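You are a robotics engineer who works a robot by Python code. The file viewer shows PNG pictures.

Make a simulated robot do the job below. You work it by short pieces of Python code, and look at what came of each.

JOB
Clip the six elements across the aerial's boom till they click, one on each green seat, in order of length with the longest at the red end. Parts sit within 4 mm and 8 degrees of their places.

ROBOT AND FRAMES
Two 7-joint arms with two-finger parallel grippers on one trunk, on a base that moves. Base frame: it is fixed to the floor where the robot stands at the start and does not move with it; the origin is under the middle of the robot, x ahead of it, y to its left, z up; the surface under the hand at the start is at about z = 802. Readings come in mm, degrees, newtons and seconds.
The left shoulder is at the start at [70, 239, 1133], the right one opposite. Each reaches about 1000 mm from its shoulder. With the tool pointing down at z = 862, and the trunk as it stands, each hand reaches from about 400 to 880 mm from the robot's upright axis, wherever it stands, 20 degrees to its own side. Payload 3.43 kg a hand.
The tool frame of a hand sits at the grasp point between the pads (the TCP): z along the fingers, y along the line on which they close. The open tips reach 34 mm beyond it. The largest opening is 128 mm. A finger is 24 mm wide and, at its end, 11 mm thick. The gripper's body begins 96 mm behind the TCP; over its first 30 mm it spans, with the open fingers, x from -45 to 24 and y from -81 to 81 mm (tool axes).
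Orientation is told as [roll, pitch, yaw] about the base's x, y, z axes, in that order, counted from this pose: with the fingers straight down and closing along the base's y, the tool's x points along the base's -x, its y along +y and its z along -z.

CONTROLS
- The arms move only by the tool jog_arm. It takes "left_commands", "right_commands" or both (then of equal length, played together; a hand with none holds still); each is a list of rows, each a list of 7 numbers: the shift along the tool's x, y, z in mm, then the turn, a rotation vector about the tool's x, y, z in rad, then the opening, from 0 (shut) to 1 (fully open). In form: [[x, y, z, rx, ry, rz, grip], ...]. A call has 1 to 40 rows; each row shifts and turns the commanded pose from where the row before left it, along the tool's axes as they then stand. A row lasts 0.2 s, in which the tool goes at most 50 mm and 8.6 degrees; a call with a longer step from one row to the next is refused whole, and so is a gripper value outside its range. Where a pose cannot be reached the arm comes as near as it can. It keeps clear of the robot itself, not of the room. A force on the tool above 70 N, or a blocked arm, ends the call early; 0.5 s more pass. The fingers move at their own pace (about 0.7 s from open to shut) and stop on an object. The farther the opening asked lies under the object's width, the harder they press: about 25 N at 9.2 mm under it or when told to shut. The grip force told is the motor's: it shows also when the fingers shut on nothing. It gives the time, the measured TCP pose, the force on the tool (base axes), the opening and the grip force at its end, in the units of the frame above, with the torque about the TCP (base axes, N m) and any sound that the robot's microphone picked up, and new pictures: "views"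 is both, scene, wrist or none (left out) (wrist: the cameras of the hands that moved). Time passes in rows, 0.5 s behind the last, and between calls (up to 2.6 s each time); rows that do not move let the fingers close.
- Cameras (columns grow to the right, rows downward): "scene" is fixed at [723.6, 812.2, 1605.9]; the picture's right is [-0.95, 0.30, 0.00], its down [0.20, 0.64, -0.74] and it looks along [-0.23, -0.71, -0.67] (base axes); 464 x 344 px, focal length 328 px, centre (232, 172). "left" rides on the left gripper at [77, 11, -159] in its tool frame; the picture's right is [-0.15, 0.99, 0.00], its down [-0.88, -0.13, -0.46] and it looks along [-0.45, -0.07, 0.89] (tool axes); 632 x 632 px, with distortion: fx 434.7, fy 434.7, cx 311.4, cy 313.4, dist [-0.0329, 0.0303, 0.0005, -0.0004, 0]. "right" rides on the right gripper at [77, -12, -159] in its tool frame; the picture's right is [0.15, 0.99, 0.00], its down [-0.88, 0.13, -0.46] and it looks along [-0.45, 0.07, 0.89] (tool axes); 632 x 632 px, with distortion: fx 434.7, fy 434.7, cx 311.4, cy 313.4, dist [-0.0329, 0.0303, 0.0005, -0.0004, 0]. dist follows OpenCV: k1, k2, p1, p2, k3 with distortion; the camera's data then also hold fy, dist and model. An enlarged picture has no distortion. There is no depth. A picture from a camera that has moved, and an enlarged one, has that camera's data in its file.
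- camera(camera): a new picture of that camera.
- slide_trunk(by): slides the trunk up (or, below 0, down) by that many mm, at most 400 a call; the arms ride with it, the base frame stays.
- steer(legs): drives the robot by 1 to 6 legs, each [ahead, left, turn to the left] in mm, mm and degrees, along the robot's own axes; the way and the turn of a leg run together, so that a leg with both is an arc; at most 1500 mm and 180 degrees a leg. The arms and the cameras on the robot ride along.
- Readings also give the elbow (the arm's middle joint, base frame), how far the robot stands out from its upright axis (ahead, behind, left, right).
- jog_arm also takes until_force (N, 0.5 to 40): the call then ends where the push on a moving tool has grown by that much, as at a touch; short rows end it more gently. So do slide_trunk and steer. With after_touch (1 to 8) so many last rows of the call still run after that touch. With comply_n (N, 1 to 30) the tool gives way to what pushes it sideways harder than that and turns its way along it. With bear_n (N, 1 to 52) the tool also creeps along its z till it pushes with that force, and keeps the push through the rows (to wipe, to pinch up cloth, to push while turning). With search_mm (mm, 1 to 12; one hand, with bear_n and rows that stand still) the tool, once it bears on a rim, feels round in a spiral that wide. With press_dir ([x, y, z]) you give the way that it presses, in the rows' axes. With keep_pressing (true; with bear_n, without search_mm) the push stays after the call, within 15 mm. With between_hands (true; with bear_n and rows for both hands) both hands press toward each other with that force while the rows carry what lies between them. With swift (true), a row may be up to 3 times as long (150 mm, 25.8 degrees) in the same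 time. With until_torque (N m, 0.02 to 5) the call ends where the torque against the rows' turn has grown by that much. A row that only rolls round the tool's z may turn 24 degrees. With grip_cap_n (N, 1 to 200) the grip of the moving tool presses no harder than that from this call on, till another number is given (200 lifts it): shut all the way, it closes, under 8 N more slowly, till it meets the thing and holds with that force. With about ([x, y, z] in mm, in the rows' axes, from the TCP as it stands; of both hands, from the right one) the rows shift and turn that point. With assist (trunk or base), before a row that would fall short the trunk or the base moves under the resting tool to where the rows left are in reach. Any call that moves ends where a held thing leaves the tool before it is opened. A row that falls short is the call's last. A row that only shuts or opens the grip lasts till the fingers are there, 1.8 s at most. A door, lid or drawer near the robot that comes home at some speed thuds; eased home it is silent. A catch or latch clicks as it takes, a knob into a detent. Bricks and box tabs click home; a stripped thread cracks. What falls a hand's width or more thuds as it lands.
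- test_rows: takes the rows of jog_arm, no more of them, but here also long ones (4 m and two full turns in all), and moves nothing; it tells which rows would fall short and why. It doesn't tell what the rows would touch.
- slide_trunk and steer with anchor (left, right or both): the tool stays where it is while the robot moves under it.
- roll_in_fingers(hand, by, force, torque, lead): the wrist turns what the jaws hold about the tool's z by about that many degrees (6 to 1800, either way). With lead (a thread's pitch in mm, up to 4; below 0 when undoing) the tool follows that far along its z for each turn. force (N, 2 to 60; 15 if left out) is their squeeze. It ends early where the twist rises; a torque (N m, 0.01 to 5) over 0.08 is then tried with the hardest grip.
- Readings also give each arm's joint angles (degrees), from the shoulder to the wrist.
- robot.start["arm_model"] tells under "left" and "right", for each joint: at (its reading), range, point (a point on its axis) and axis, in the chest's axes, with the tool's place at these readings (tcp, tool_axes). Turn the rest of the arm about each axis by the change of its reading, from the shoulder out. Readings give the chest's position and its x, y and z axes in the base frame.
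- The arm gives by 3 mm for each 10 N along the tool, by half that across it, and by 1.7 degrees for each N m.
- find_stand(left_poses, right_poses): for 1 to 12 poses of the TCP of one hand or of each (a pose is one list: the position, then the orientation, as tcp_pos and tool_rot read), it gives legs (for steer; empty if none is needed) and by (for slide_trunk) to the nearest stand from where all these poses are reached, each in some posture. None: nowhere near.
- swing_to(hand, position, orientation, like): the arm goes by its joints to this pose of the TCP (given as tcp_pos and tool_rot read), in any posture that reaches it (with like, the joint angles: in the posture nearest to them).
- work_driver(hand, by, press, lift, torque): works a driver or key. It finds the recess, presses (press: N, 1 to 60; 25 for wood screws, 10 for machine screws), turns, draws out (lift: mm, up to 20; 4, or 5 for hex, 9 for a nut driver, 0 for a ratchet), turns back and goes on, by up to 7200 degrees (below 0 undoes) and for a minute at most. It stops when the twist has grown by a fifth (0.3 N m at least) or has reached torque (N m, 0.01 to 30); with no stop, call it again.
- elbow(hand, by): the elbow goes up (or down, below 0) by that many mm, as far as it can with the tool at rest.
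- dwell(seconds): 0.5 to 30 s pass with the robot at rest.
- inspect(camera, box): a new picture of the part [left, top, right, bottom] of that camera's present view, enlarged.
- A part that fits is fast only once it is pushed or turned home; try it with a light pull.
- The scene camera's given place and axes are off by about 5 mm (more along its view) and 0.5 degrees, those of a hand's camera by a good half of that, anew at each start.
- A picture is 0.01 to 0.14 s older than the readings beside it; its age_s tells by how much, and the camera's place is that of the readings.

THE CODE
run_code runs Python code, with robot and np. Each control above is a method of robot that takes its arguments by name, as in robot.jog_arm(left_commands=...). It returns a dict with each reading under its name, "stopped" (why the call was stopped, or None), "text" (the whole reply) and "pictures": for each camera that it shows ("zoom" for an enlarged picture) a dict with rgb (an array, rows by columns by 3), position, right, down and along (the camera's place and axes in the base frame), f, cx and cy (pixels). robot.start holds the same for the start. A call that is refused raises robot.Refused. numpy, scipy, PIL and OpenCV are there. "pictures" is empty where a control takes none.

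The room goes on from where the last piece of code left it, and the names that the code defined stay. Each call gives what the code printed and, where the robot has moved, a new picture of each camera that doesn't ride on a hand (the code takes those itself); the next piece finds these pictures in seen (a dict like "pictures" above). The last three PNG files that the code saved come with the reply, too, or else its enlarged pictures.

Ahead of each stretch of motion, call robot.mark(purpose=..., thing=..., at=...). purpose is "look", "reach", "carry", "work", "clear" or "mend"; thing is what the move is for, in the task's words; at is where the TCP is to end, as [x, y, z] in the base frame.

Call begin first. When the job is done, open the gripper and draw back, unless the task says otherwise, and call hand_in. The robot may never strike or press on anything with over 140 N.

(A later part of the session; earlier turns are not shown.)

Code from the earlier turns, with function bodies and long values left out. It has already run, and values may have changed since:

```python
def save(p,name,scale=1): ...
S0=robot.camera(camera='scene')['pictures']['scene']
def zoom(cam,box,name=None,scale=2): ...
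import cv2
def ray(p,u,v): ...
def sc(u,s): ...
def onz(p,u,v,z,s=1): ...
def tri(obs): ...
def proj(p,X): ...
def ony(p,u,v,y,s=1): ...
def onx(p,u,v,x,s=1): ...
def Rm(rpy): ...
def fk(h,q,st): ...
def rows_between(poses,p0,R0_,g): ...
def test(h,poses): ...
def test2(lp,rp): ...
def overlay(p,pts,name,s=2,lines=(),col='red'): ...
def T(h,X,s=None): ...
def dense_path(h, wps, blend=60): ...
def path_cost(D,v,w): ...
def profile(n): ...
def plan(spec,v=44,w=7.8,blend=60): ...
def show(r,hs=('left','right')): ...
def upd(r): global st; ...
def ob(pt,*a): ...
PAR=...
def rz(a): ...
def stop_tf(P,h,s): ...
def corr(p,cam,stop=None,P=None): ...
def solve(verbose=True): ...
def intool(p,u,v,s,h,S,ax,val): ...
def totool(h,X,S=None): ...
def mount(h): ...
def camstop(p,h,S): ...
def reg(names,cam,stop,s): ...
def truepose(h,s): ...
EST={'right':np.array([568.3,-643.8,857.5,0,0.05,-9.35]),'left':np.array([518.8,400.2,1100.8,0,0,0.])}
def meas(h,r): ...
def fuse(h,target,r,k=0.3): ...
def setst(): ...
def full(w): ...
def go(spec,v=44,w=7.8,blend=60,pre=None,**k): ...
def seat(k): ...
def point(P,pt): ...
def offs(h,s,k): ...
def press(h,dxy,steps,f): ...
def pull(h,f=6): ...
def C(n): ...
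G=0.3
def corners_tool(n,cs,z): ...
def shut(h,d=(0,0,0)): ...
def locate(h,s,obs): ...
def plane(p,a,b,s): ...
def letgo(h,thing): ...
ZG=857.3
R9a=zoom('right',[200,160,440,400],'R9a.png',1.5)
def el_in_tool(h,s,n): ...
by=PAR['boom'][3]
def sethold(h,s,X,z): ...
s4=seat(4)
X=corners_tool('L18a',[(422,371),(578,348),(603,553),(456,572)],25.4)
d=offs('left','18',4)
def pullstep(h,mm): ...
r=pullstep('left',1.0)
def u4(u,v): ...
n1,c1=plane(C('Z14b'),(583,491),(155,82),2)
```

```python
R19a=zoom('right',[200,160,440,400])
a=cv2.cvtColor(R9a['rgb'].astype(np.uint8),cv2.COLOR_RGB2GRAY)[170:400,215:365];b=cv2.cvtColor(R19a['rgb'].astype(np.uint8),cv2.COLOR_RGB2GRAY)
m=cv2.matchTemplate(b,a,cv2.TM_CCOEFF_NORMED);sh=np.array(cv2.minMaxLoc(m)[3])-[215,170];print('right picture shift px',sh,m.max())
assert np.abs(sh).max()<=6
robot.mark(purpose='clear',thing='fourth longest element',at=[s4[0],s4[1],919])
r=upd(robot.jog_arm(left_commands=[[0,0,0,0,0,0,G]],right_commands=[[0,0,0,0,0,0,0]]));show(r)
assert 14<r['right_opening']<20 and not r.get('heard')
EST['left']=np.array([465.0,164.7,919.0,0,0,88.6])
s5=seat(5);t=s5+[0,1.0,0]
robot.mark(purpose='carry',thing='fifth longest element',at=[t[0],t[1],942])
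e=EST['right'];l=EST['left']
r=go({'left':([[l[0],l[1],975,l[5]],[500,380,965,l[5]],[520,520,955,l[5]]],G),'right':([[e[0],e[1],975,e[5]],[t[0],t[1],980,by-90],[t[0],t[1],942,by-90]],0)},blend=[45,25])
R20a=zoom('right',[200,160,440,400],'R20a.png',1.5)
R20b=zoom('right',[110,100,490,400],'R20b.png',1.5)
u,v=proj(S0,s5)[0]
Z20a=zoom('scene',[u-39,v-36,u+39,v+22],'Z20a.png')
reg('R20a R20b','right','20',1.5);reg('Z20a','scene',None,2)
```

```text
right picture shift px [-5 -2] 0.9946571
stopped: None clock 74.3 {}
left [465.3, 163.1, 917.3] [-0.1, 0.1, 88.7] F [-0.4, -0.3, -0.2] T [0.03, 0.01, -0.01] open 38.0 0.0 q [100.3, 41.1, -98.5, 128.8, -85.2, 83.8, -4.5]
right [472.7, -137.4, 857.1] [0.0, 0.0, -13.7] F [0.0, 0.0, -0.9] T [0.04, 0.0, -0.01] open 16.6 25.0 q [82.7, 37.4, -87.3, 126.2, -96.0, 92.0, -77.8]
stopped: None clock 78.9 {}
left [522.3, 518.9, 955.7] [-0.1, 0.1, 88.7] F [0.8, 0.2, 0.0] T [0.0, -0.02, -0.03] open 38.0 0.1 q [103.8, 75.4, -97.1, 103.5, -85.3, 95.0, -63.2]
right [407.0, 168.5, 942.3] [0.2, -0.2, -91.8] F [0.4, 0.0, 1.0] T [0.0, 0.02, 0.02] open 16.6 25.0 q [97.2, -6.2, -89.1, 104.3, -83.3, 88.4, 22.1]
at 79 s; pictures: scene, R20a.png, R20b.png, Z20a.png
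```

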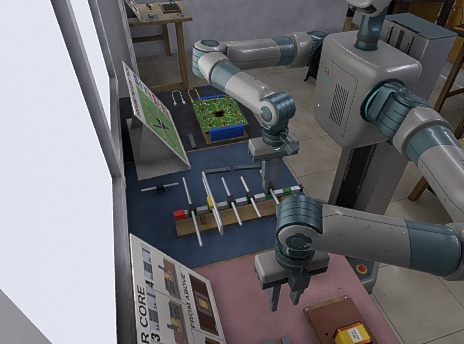

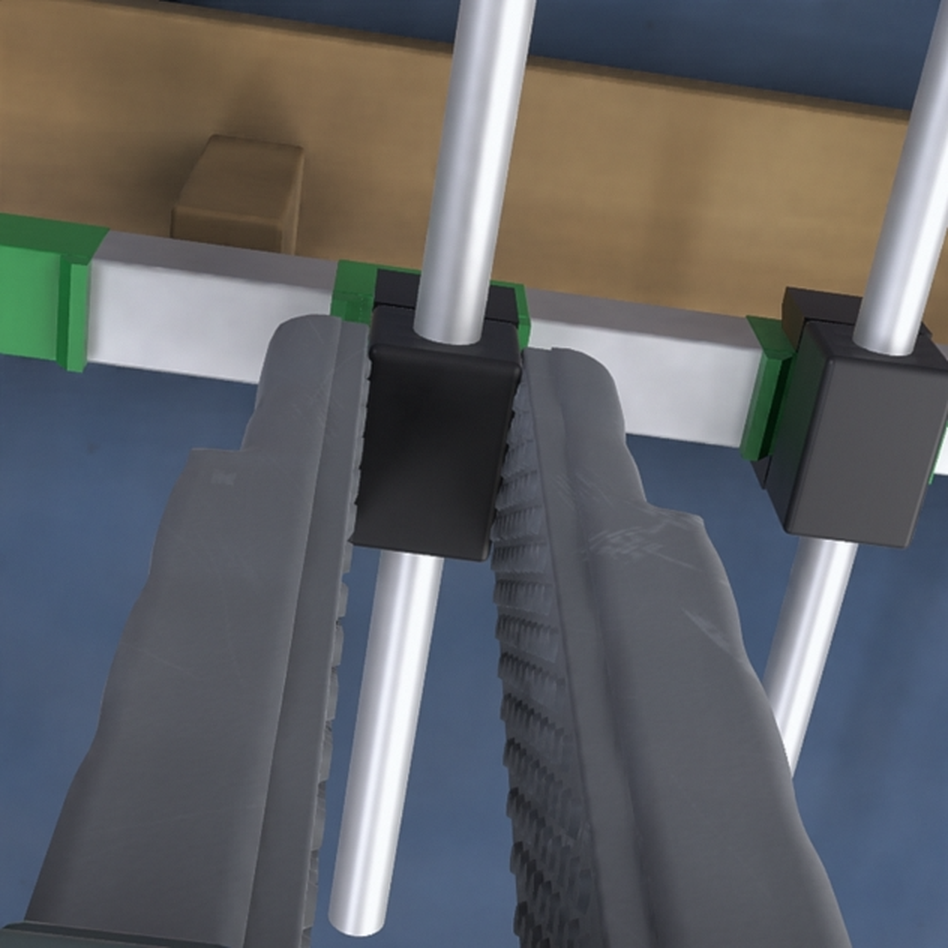

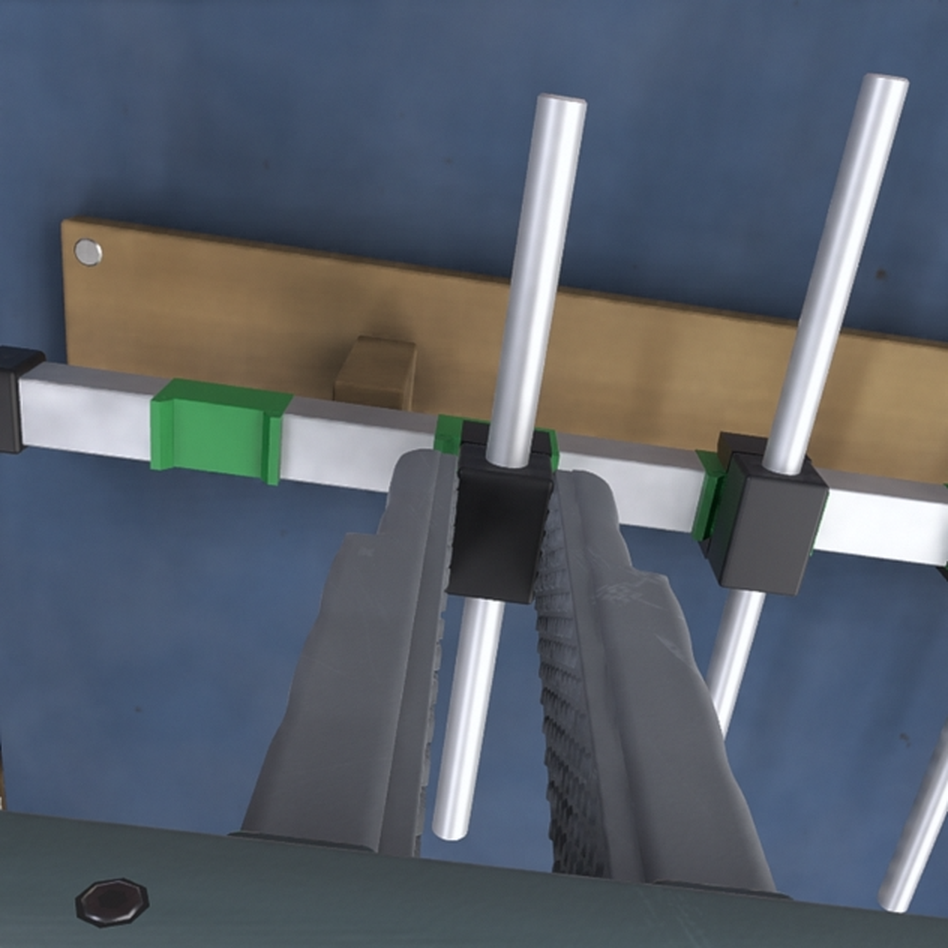

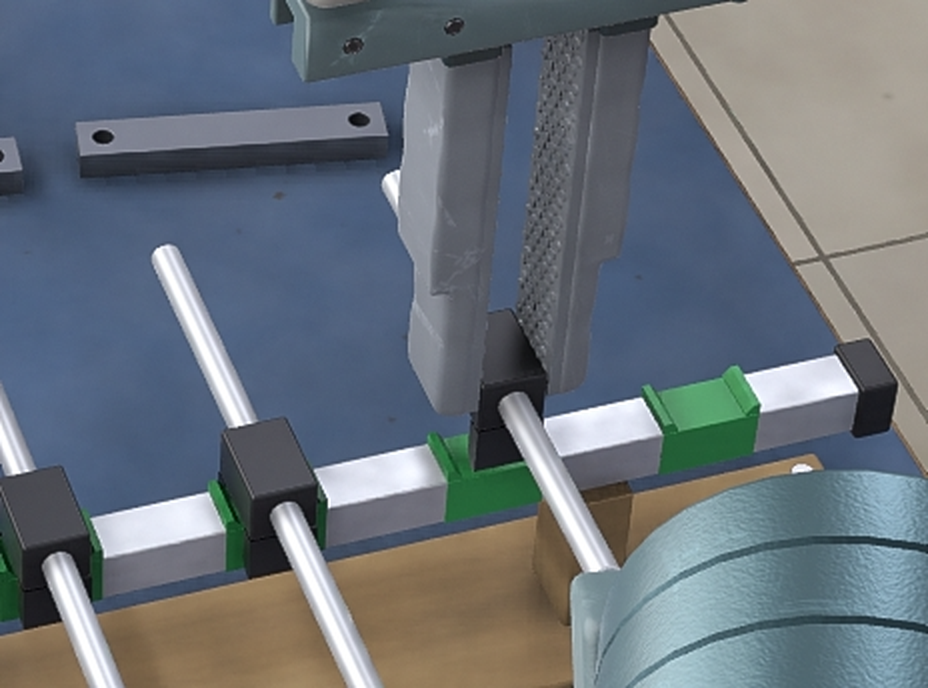

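```python
locate('right','20',[(('seat',6,1,1),'R20a',89,263),(('seat',6,1,-1),'R20a',82,373),(('seat',6,-1,1),'R20b',150,400),(('seat',6,-1,-1),'R20b',151,469),(('seat',4,-1,-1),'R20a',741,458),(('mat',3),'R20b',881,274)])
X=corners_tool('R20a',[(368,343),(521,364),(487,562),(345,542)],26.8)
sethold('right','20',X,26.8)
d=offs('right','20',5)
assert np.abs(d[:2]).max()<2.5
robot.mark(purpose='work',thing='fifth longest element',at=[s5[0],s5[1],918])
r=press('right',d[:2],[4,5,5,4,3,2,2]+[1.2]*12,20)
if r.get('heard'): r=pullstep('right',float(np.clip((r['right_force'][2]+5.0)/3.1,1.0,2.8)))
R21a=zoom('right',[200,160,440,400],'R21a.png',1.5)
```

```text
shift [ 0.01  0.1  -0.07 -0.05  0.   -0.07] res [-2.05  1.94 -0.1  -2.37  0.73  0.15  0.34 -1.25  2.13 -0.04 -1.11  1.92]
[[ 11.79  -9.19  26.8 ]
 [ 11.82   8.62  26.8 ]
 [-13.88   8.75  26.8 ]
 [-13.69  -8.78  26.8 ]] centre [-0.99 -0.15 26.8 ]
tcp [405.51 168.78 942.5 ] clip top [405.38 167.75 915.7 ] feet [405.43 167.71 885.7 ] seat [404.87 166.35 879.83] seat-feet [-0.56 -1.36 -5.87]
stopped: stopped in row 14 (right hand): the force on the tool changed by as much as was asked; the commanded pose now lies on the row's line, as far along as the tool got clock 82.3 {'heard': 'snap'}
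right [405.0, 165.4, 918.1] [0.2, -0.3, -91.8] F [-0.6, -0.9, 0.7] T [0.04, -0.02, -0.03] open 16.6 25.1 q [95.4, -6.1, -91.1, 104.9, -85.5, 87.1, 22.5]
['heard: snap', "stopped in row 14 (right hand): the force on the tool changed by as much as was asked; the commanded pose now lies on the row's line, as far along as the tool got"]
stopped: None clock 83.1 {}
right [405.0, 165.4, 918.1] [0.2, -0.3, -91.8] F [-0.8, -0.4, -4.2] T [0.0, -0.01, 0.01] open 16.6 25.1 q [95.4, -6.1, -91.1, 105.0, -85.5, 87.1, 22.6]
{'left_mean force': [-0.17, 0.43, 0.0], 'right_mean force': [-0.62, -0.49, -2.55]}
at 83 s; pictures: scene, R21a.png
```

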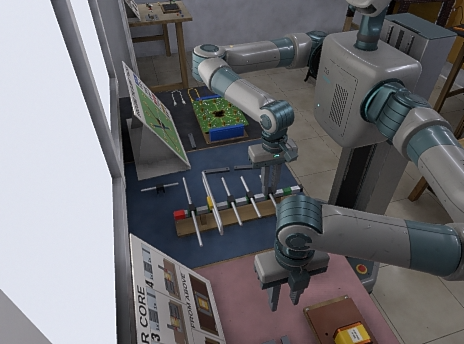

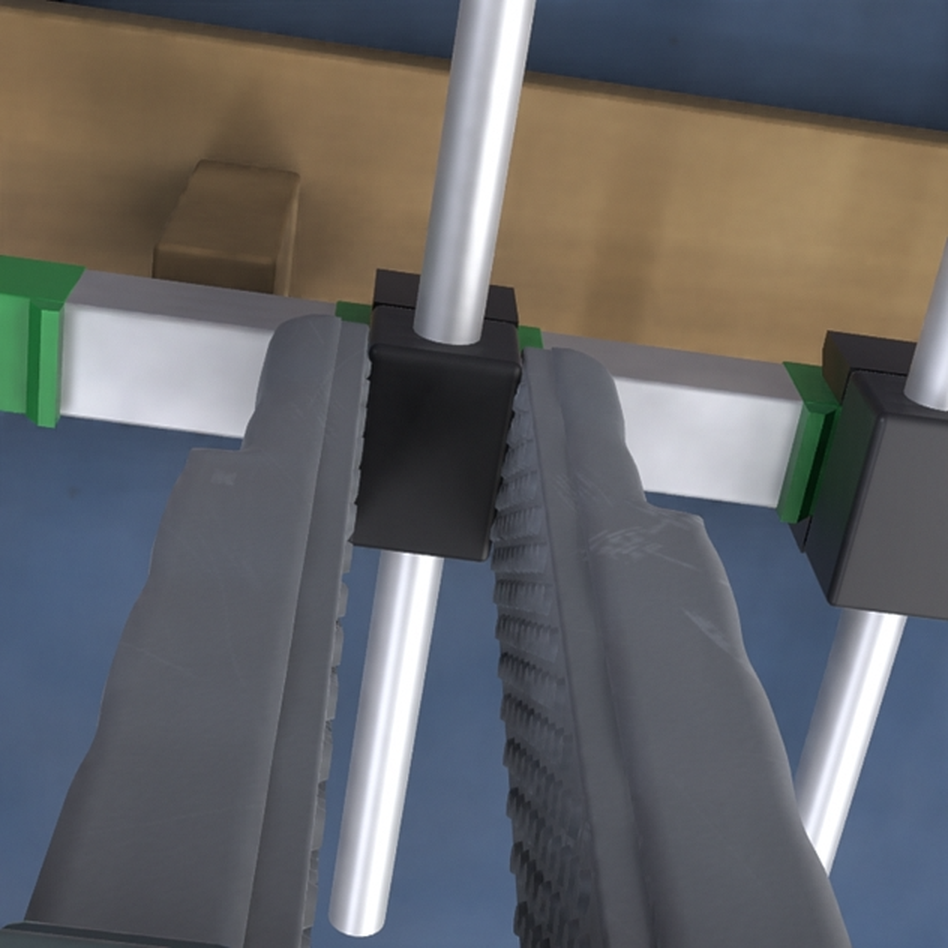

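```python
r=pullstep('right',0.8)
assert not r.get('heard') and r['right_force'][2]<-3
EST['right']=np.array([404.9,167.0,920.6,0.1,-0.15,-91.7])
letgo('right','fifth longest element')
B=[*PAR['B'][:2],ZG,PAR['B'][2]]
robot.mark(purpose='reach',thing='shortest element',at=B[:3])
e=EST['right']
r=go({'right':([[e[0],e[1],995,e[5]],[B[0],B[1]+3,995,B[3]],B],G)},blend=[38,40])
R22a=zoom('right',[200,160,440,400],'R22a.png',1.5)
R22=robot.camera(camera='right')['pictures']['right'];save(R22,'R22.png',1.5)
Z22=zoom('scene',[100,90,260,209],'Z22.png')
reg('R22 R22a','right','22',1.5)
```

```text
stopped: None clock 84.0 {}
right [405.0, 165.4, 918.1] [0.2, -0.3, -91.8] F [0.3, -0.7, -7.0] T [-0.03, -0.09, -0.01] open 16.6 24.7 q [95.4, -6.2, -91.1, 105.0, -85.5, 87.1, 22.7]
{'left_mean force': [-0.13, -0.28, 0.09], 'right_mean force': [0.34, -1.29, -6.71]}
stopped: None clock 85.5 {}
right [404.9, 168.3, 917.9] [0.2, -0.3, -91.8] F [0.0, 0.1, 0.9] T [0.02, -0.02, 0.0] open 37.9 0.0 q [95.4, -6.3, -91.1, 104.8, -85.5, 87.2, 22.6]
stopped: None clock 89.7 {}
right [720.3, -23.8, 856.7] [0.2, -0.1, -1.9] F [-0.3, 0.1, 0.2] T [0.0, 0.02, 0.02] open 37.9 0.1 q [86.0, 10.4, -88.3, 65.5, -94.1, 88.7, -123.0]
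at 90 s; pictures: scene, R22a.png, R22.png, Z22.png
```

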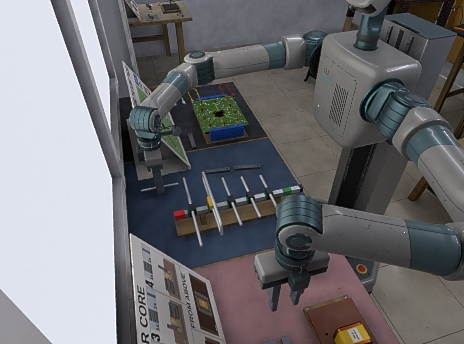

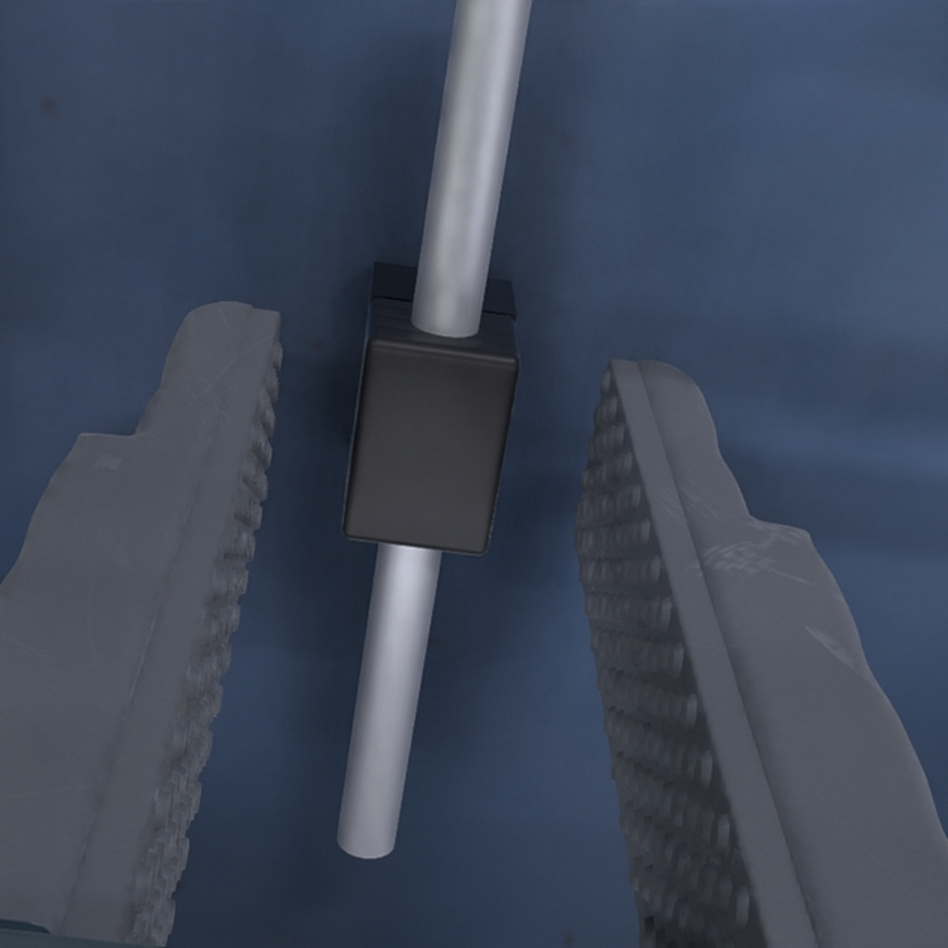

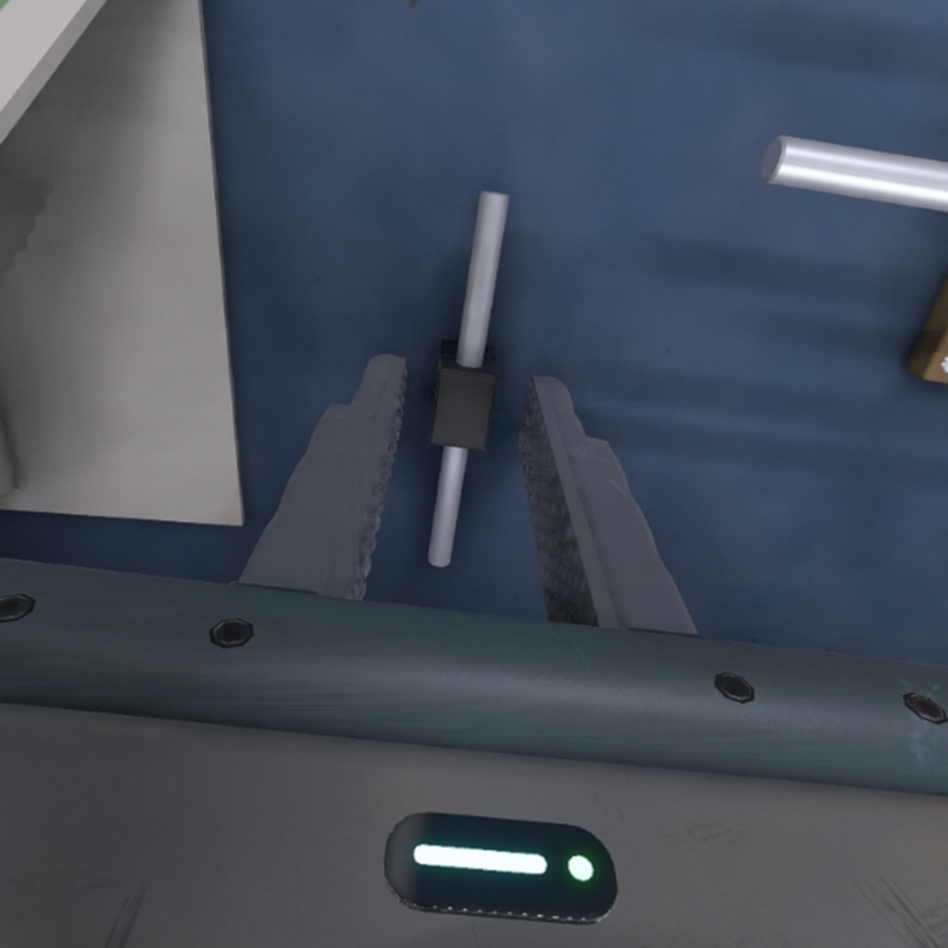

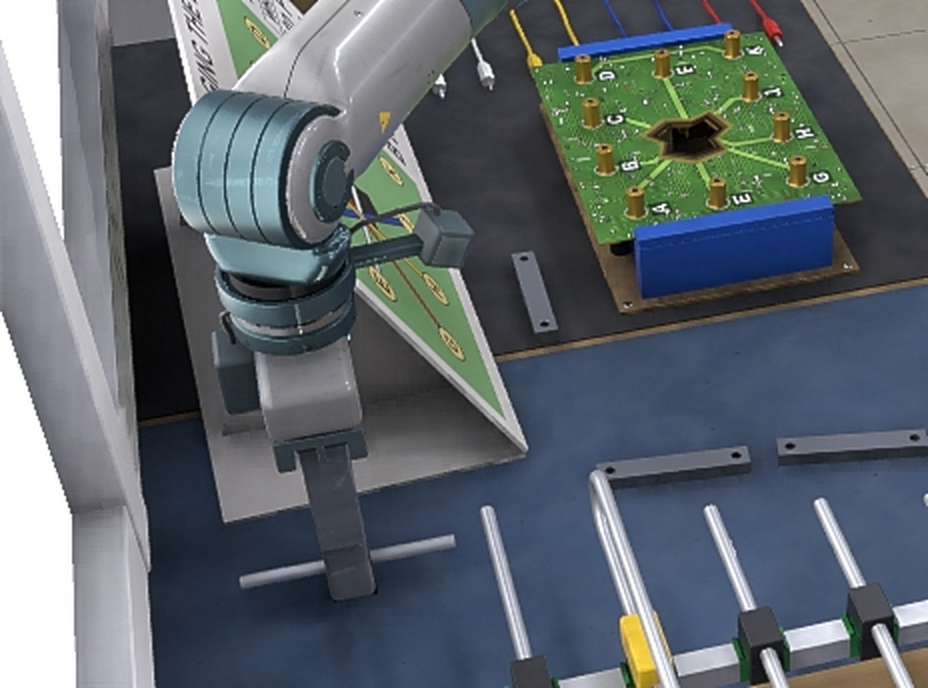

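```python
X=corners_tool('R22a',[(366,338),(520,359),(487,556),(342,538)],26.2)
r=shut('right')
s6=seat(6);t=s6+[0,-X.mean(0)[0]-0.4,0]
robot.mark(purpose='carry',thing='shortest element',at=[t[0],t[1],942])
e=EST['right']
r=go({'right':([[e[0],e[1]+2,1020,e[5]],[t[0],t[1],1000,by-90],[t[0],t[1],942,by-90]],0)},blend=[45,30])
R23a=zoom('right',[200,160,440,400],'R23a.png',1.5)
R23b=zoom('right',[110,100,490,400],'R23b.png',1.5)
u,v=proj(S0,s6)[0]
Z23a=zoom('scene',[u-39,v-36,u+39,v+22],'Z23a.png')
reg('R23a R23b','right','23',1.5);reg('Z23a','scene',None,2)
```

```text
[[ 12.55  -9.5   26.2 ]
 [ 12.6    8.35  26.2 ]
 [-12.79   8.56  26.2 ]
 [-12.92  -9.21  26.2 ]] centre [-0.14 -0.45 26.2 ]
stopped: None clock 90.2 {}
right [720.2, -23.5, 856.5] [0.2, 0.0, -1.9] F [0.3, -0.2, 0.3] T [-0.02, 0.0, -0.02] open 16.8 24.9 q [86.0, 10.3, -88.3, 65.5, -94.1, 88.8, -123.0]
stopped: None clock 94.4 {}
right [345.8, 166.8, 943.4] [-0.3, 0.0, -91.5] F [1.0, -0.4, -1.1] T [0.01, 0.02, 0.01] open 16.8 24.8 q [99.4, -8.5, -89.5, 111.8, -81.7, 85.5, 31.5]
at 94 s; pictures: scene, R23a.png, R23b.png, Z23a.png
```

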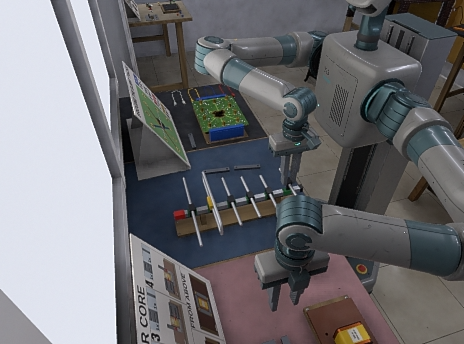

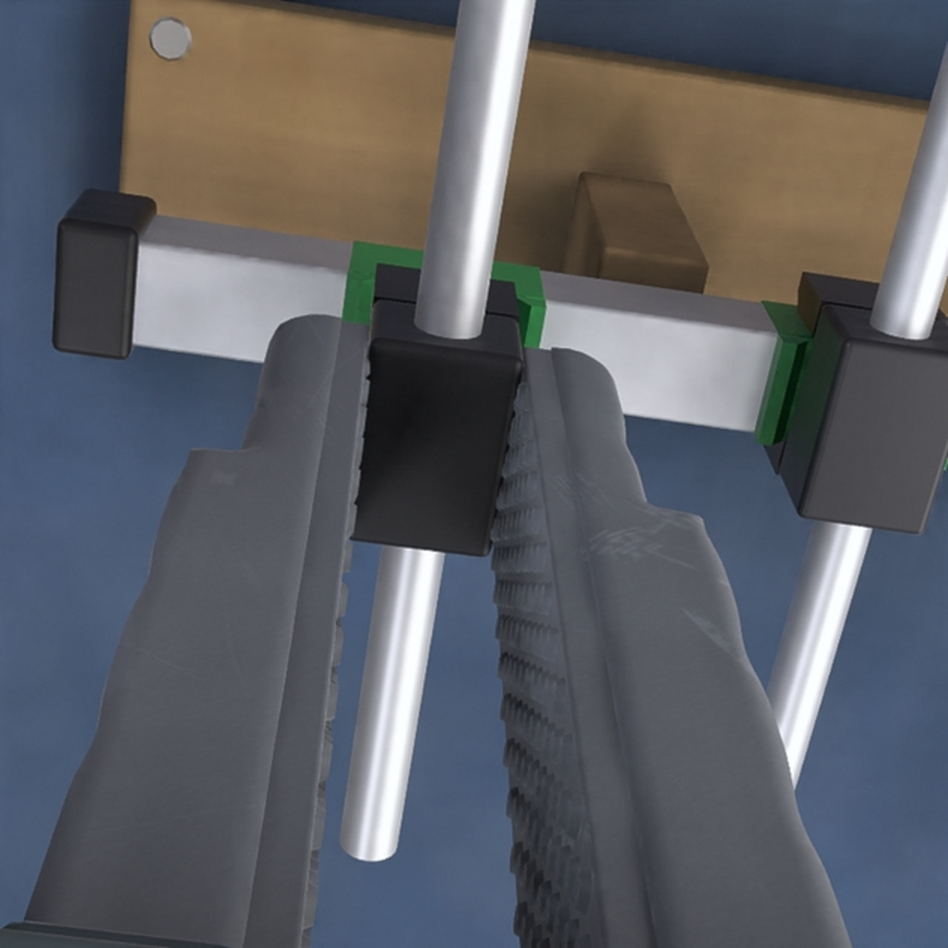

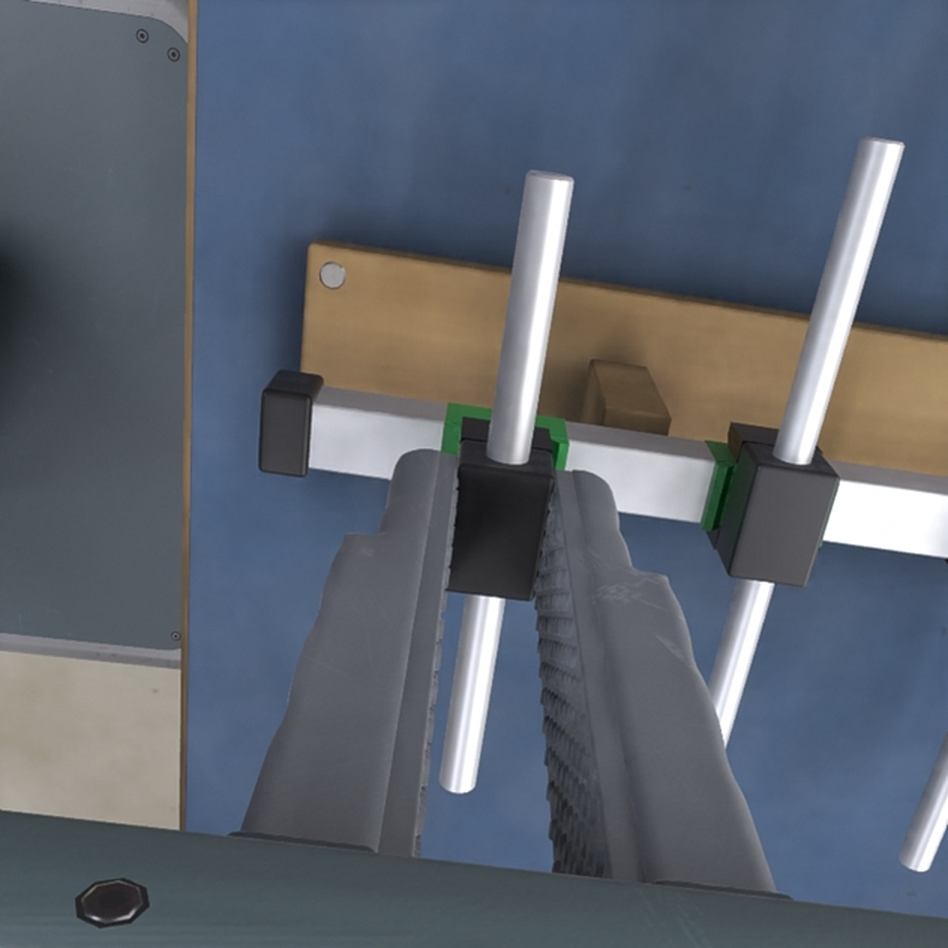

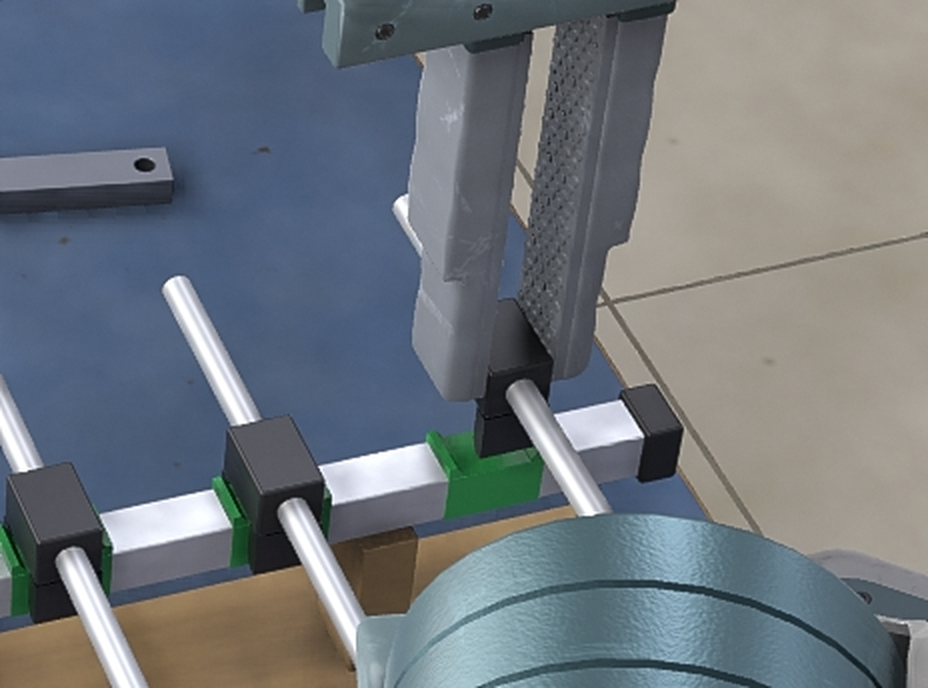

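```python
PAR[('pt','s4')]=onz(C('R20b'),88,252,PAR[('pt','s2')][2],1.5)
dd=seat(5)-seat(4)
for n,(u,v) in {'n1':(785,532),'n2':(909,548),'n3':(829,353)}.items(): PAR[('pt',n)]=onz(C('R20a'),u,v,891.8,1.5)+dd
locate('right','23',[(('seat',6,1,1),'R23a',546,308),(('seat',6,-1,1),'R23a',346,277),(('seat',5,-1,-1),'R23a',756,443),(('pt','s4'),'R23a',170,38),(('pt','n1'),'R23a',800,517),(('pt','n2'),'R23a',922,534),(('pt','n3'),'R23a',845,338)])
X=corners_tool('R23a',[(369,338),(523,359),(488,557),(346,539)],26.2)
sethold('right','23',X,26.2)
d=offs('right','23',6)
assert np.abs(d[:2]).max()<2.5
robot.mark(purpose='work',thing='shortest element',at=[s6[0],s6[1],918])
r=press('right',d[:2],[4,5,5,5,3,2,2]+[1.2]*12,20)
if r.get('heard'): r=pullstep('right',float(np.clip((r['right_force'][2]+5.5)/2.9,1.0,2.8)))
R24a=zoom('right',[200,160,440,400],'R24a.png',1.5)
```

```text
shift [ 1.76  1.49  0.61 -0.03 -0.01  0.11] res [-1.44 -0.76  0.34  1.16  1.26  0.13 -0.06  0.65 -1.1  -0.06  1.23  0.33  0.02 -1.5 ]
[[ 12.6   -9.16  26.2 ]
 [ 12.65   8.69  26.2 ]
 [-12.91   8.7   26.2 ]
 [-12.99  -8.72  26.2 ]] centre [-0.16 -0.12 26.2 ]
tcp [344.37 167.52 943.27] clip top [344.08 167.4  917.07] feet [343.88 167.46 887.07] seat [344.59 167.95 879.83] seat-feet [ 0.71  0.49 -7.24]
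stopped: stopped in row 14 (right hand): the force on the tool changed by as much as was asked; the commanded pose now lies on the row's line, as far along as the tool got clock 97.7 {'heard': 'snap'}
right [345.0, 167.4, 917.8] [-0.1, 0.1, -91.3] F [-3.2, -1.1, -1.1] T [0.01, -0.04, -0.05] open 16.8 25.3 q [97.5, -8.9, -91.9, 112.1, -84.4, 84.2, 31.8]
['heard: snap', "stopped in row 14 (right hand): the force on the tool changed by as much as was asked; the commanded pose now lies on the row's line, as far along as the tool got"]
stopped: None clock 98.6 {}
right [345.0, 167.5, 917.8] [-0.1, 0.0, -91.3] F [-0.4, -0.4, -3.5] T [0.01, -0.05, -0.01] open 16.8 24.9 q [97.5, -8.9, -91.9, 112.1, -84.5, 84.2, 31.9]
{'left_mean force': [0.49, -0.12, 0.06], 'right_mean force': [-0.58, -1.03, -3.16]}
at 99 s; pictures: scene, R24a.png
```

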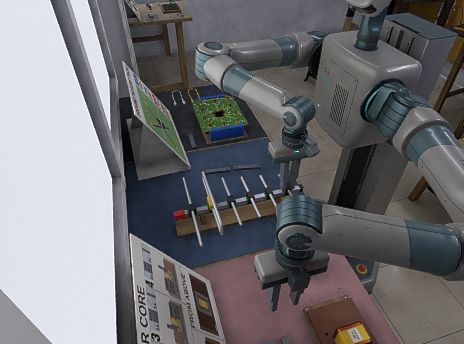

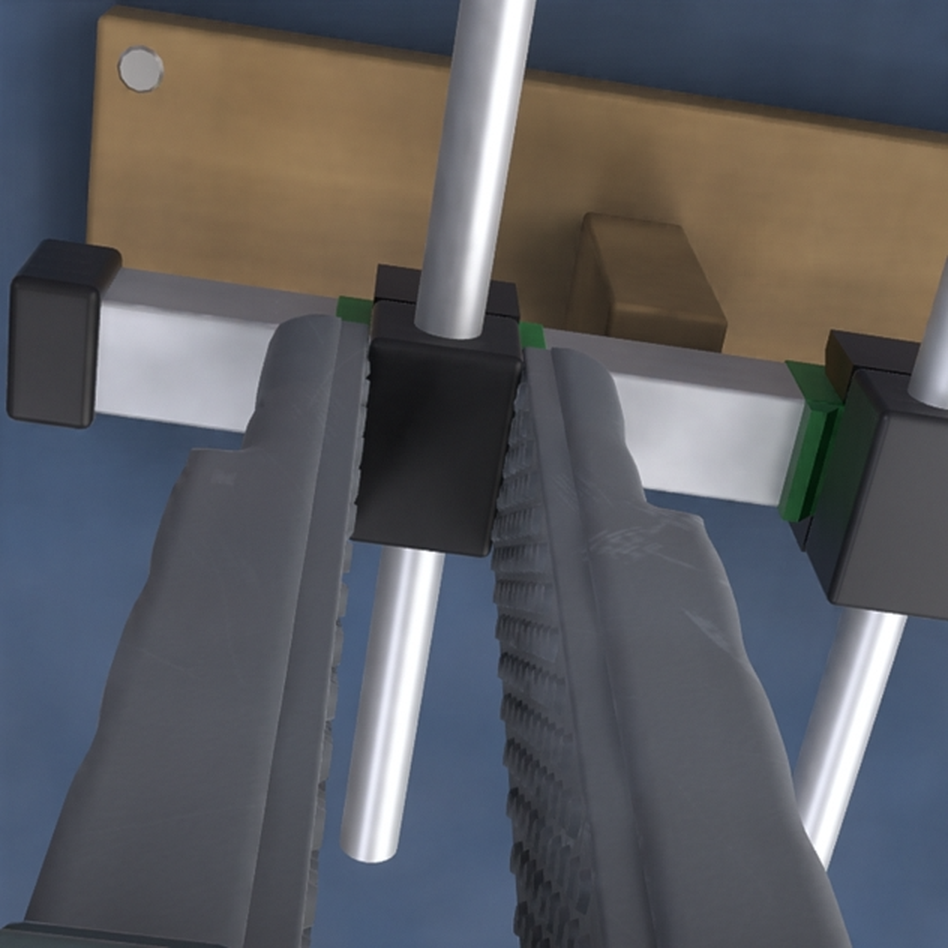

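```python
r=pullstep('right',0.7)
assert not r.get('heard') and r['right_force'][2]<-3.5
EST['right']=np.array([344.7,167.9,920.2,-0.1,0,-91.4])
letgo('right','shortest element')
robot.mark(purpose='clear',thing='aerial',at=[420,110,1090])
e=EST['right']
r=go({'right':([[e[0],e[1],1000,e[5]],[420,110,1090,e[5]]],G)},blend=40)
R25=zoom('right',[130,0,632,420],'R25.png',1.8);reg('R25','right','25',1.8)
Z25=zoom('scene',[165,155,310,262],'Z25.png',3);reg('Z25','scene',None,3)
S25=robot.camera(camera='scene')['pictures']['scene'];save(S25,'S25.png',3)
```

```text
stopped: None clock 99.5 {}
right [345.0, 167.5, 917.8] [-0.1, 0.0, -91.3] F [0.3, -0.9, -7.9] T [-0.02, -0.04, -0.03] open 16.8 24.5 q [97.5, -8.9, -91.9, 112.1, -84.5, 84.3, 32.0]
{'left_mean force': [-0.21, -0.03, 0.05], 'right_mean force': [0.53, -1.26, -6.78]}
stopped: None clock 101.0 {}
right [347.0, 169.3, 919.2] [-0.1, 0.0, -91.3] F [-0.2, 0.3, -0.2] T [0.03, -0.02, 0.01] open 38.0 0.1 q [97.5, -9.0, -91.9, 112.0, -84.4, 84.3, 31.9]
stopped: None clock 102.9 {}
right [419.2, 109.3, 1089.5] [-0.1, 0.0, -91.3] F [-0.1, -0.5, 1.6] T [-0.03, 0.0, 0.0] open 38.0 0.1 q [108.3, 2.0, -77.8, 104.2, -69.0, 97.2, 16.7]
at 103 s; pictures: scene, R25.png, Z25.png, S25.png
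```

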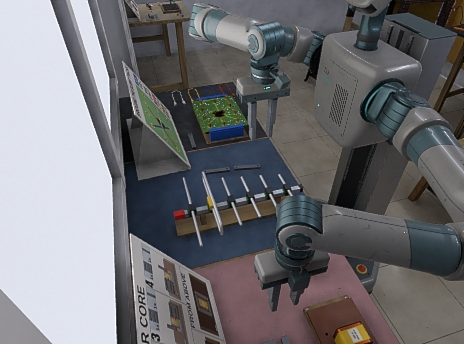

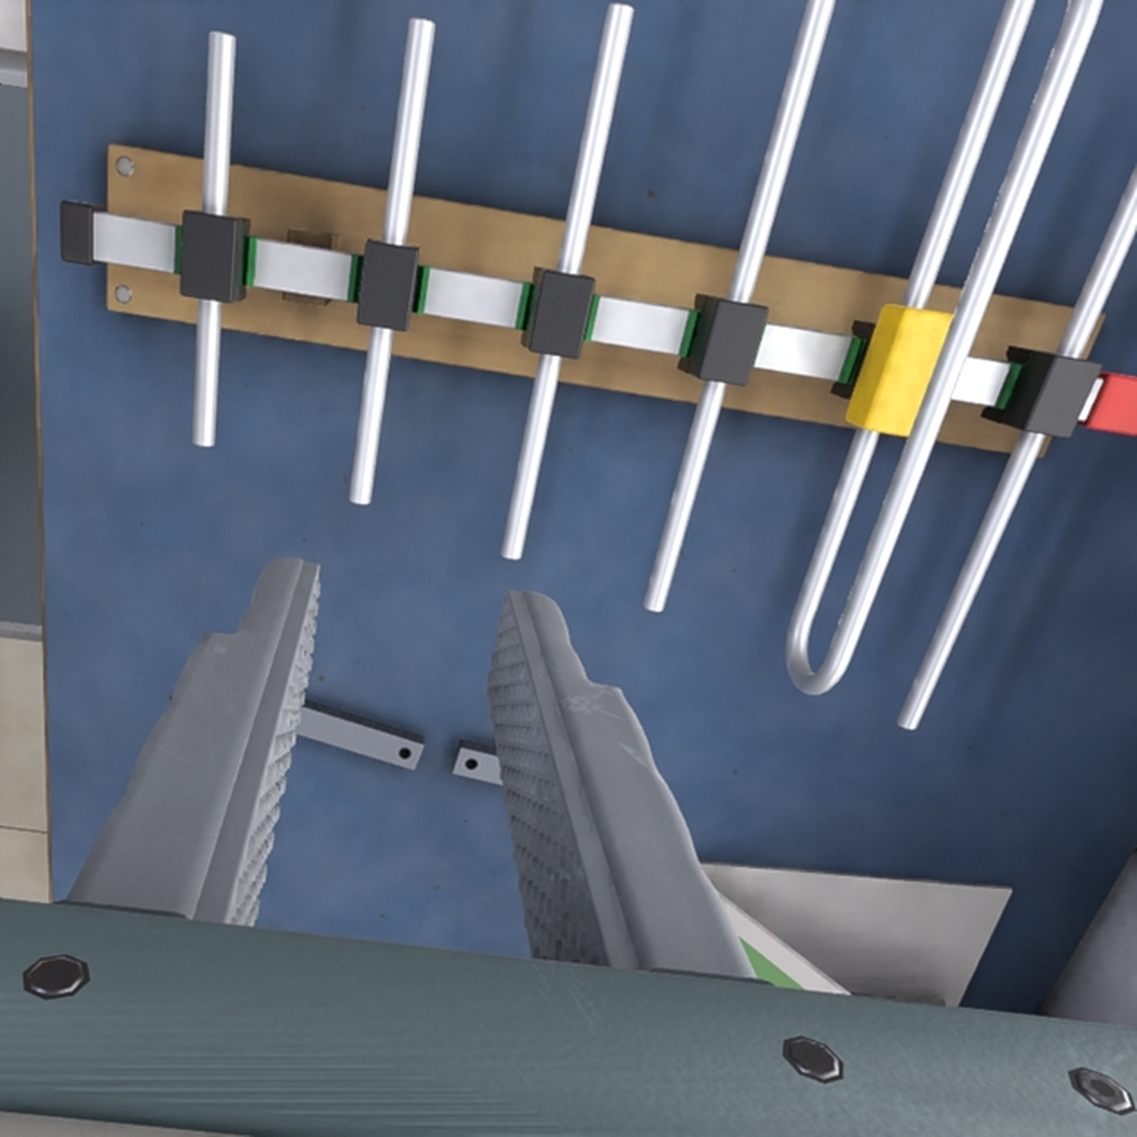

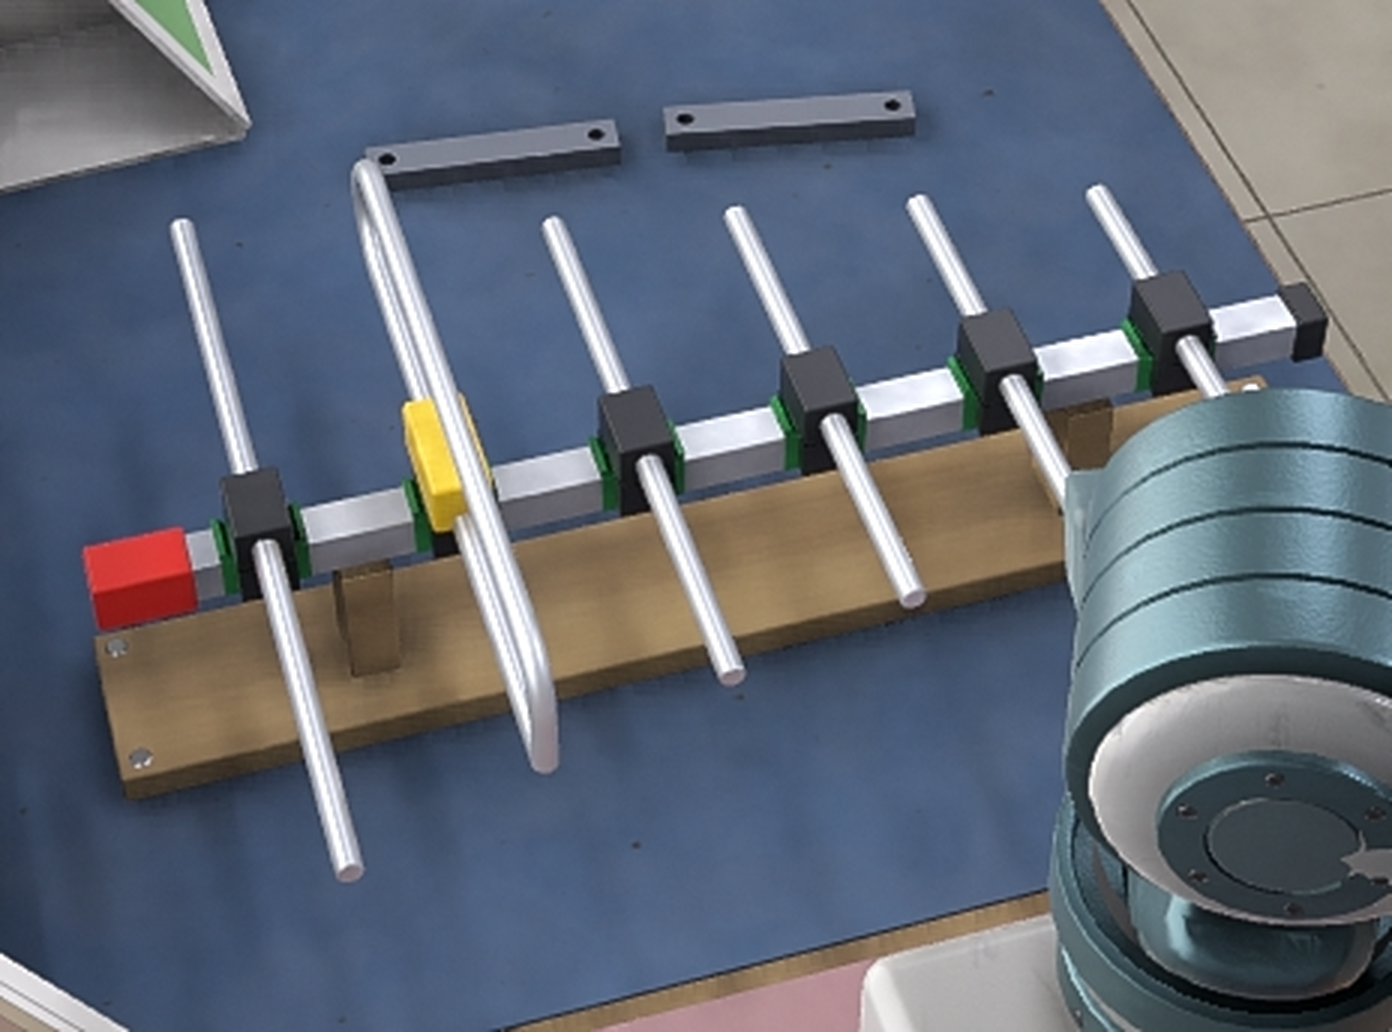

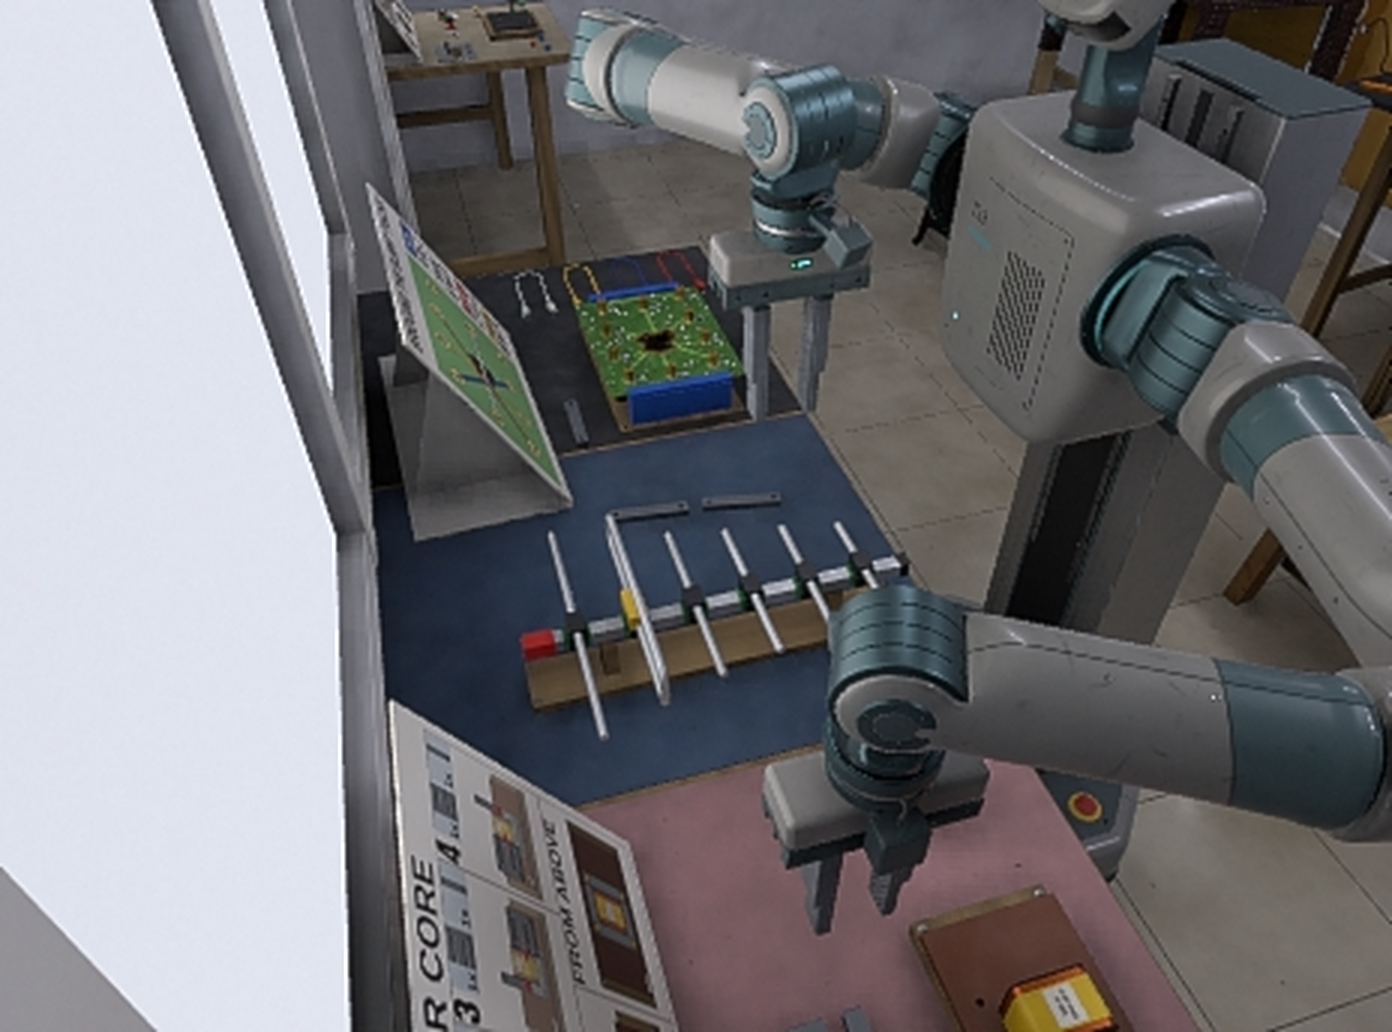

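```python
ends={1:((908,725),(182,224),(253,494)),3:((654,607),(552,221),(637,413)),4:((511,555),(734,212),(820,372)),5:((360,501),(917,200),(998,334)),6:((203,443),(1095,189),(1172,296))}
for k,(a,b,c) in ends.items():
    e,_=tri([(C('R25'),*a,1.8),(C('Z25'),*b,3)]);top=onz(C('Z25'),*c,891.8,3);v=seat(k)-e
    print(k,'offset',(top-seat(k))[:2],'length',round(2*np.hypot(*v[:2])),'skew',round(np.degrees(np.arctan2(v[1],v[0]))-90-by,1),'end z',e[2])
a,b=onz(C('Z25'),366,176,907,3),onz(C('Z25'),546,742,907,3);print(2,'offset',((a+b)/2-seat(2))[:2],'skew',np.degrees(np.arctan2(*(b-a)[1::-1]))-90-by)
```

```text
1 offset [ 0.27 -3.29] length 269 skew -0.3 end z 886.3
3 offset [-0.96 -2.21] length 199 skew -0.0 end z 886.6
4 offset [-1.05 -2.69] length 175 skew 0.1 end z 885.6
5 offset [-0.81 -2.38] length 150 skew -0.2 end z 886.2
6 offset [-0.5  -2.44] length 124 skew 0.7 end z 886.8
2 offset [0.29 3.32] skew -0.6956464525106791
at 103 s; pictures: none, as the robot has not moved
```

```python
def outline(k):
    hx,hy,z=(9.3,19.8,899.0) if k==2 else (8.8,12.8,891.8)
    c=seat(k).copy();c[2]=z
    return [c+rz(by)@[a*hx,b*hy,0] for a,b in[(1,1),(1,-1),(-1,-1),(-1,1),(1,1)]]
for n,k in(('Fa',2),('Fb',5)):
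    u,v=proj(S0,seat(k))[0];p=zoom('scene',[u-32,v-24,u+32,v+23]);overlay(corr(p,'scene'),[],n+'.png',2,[outline(j) for j in range(1,7)])
```

```text
at 103 s; pictures: Fa.png, Fb.png
```

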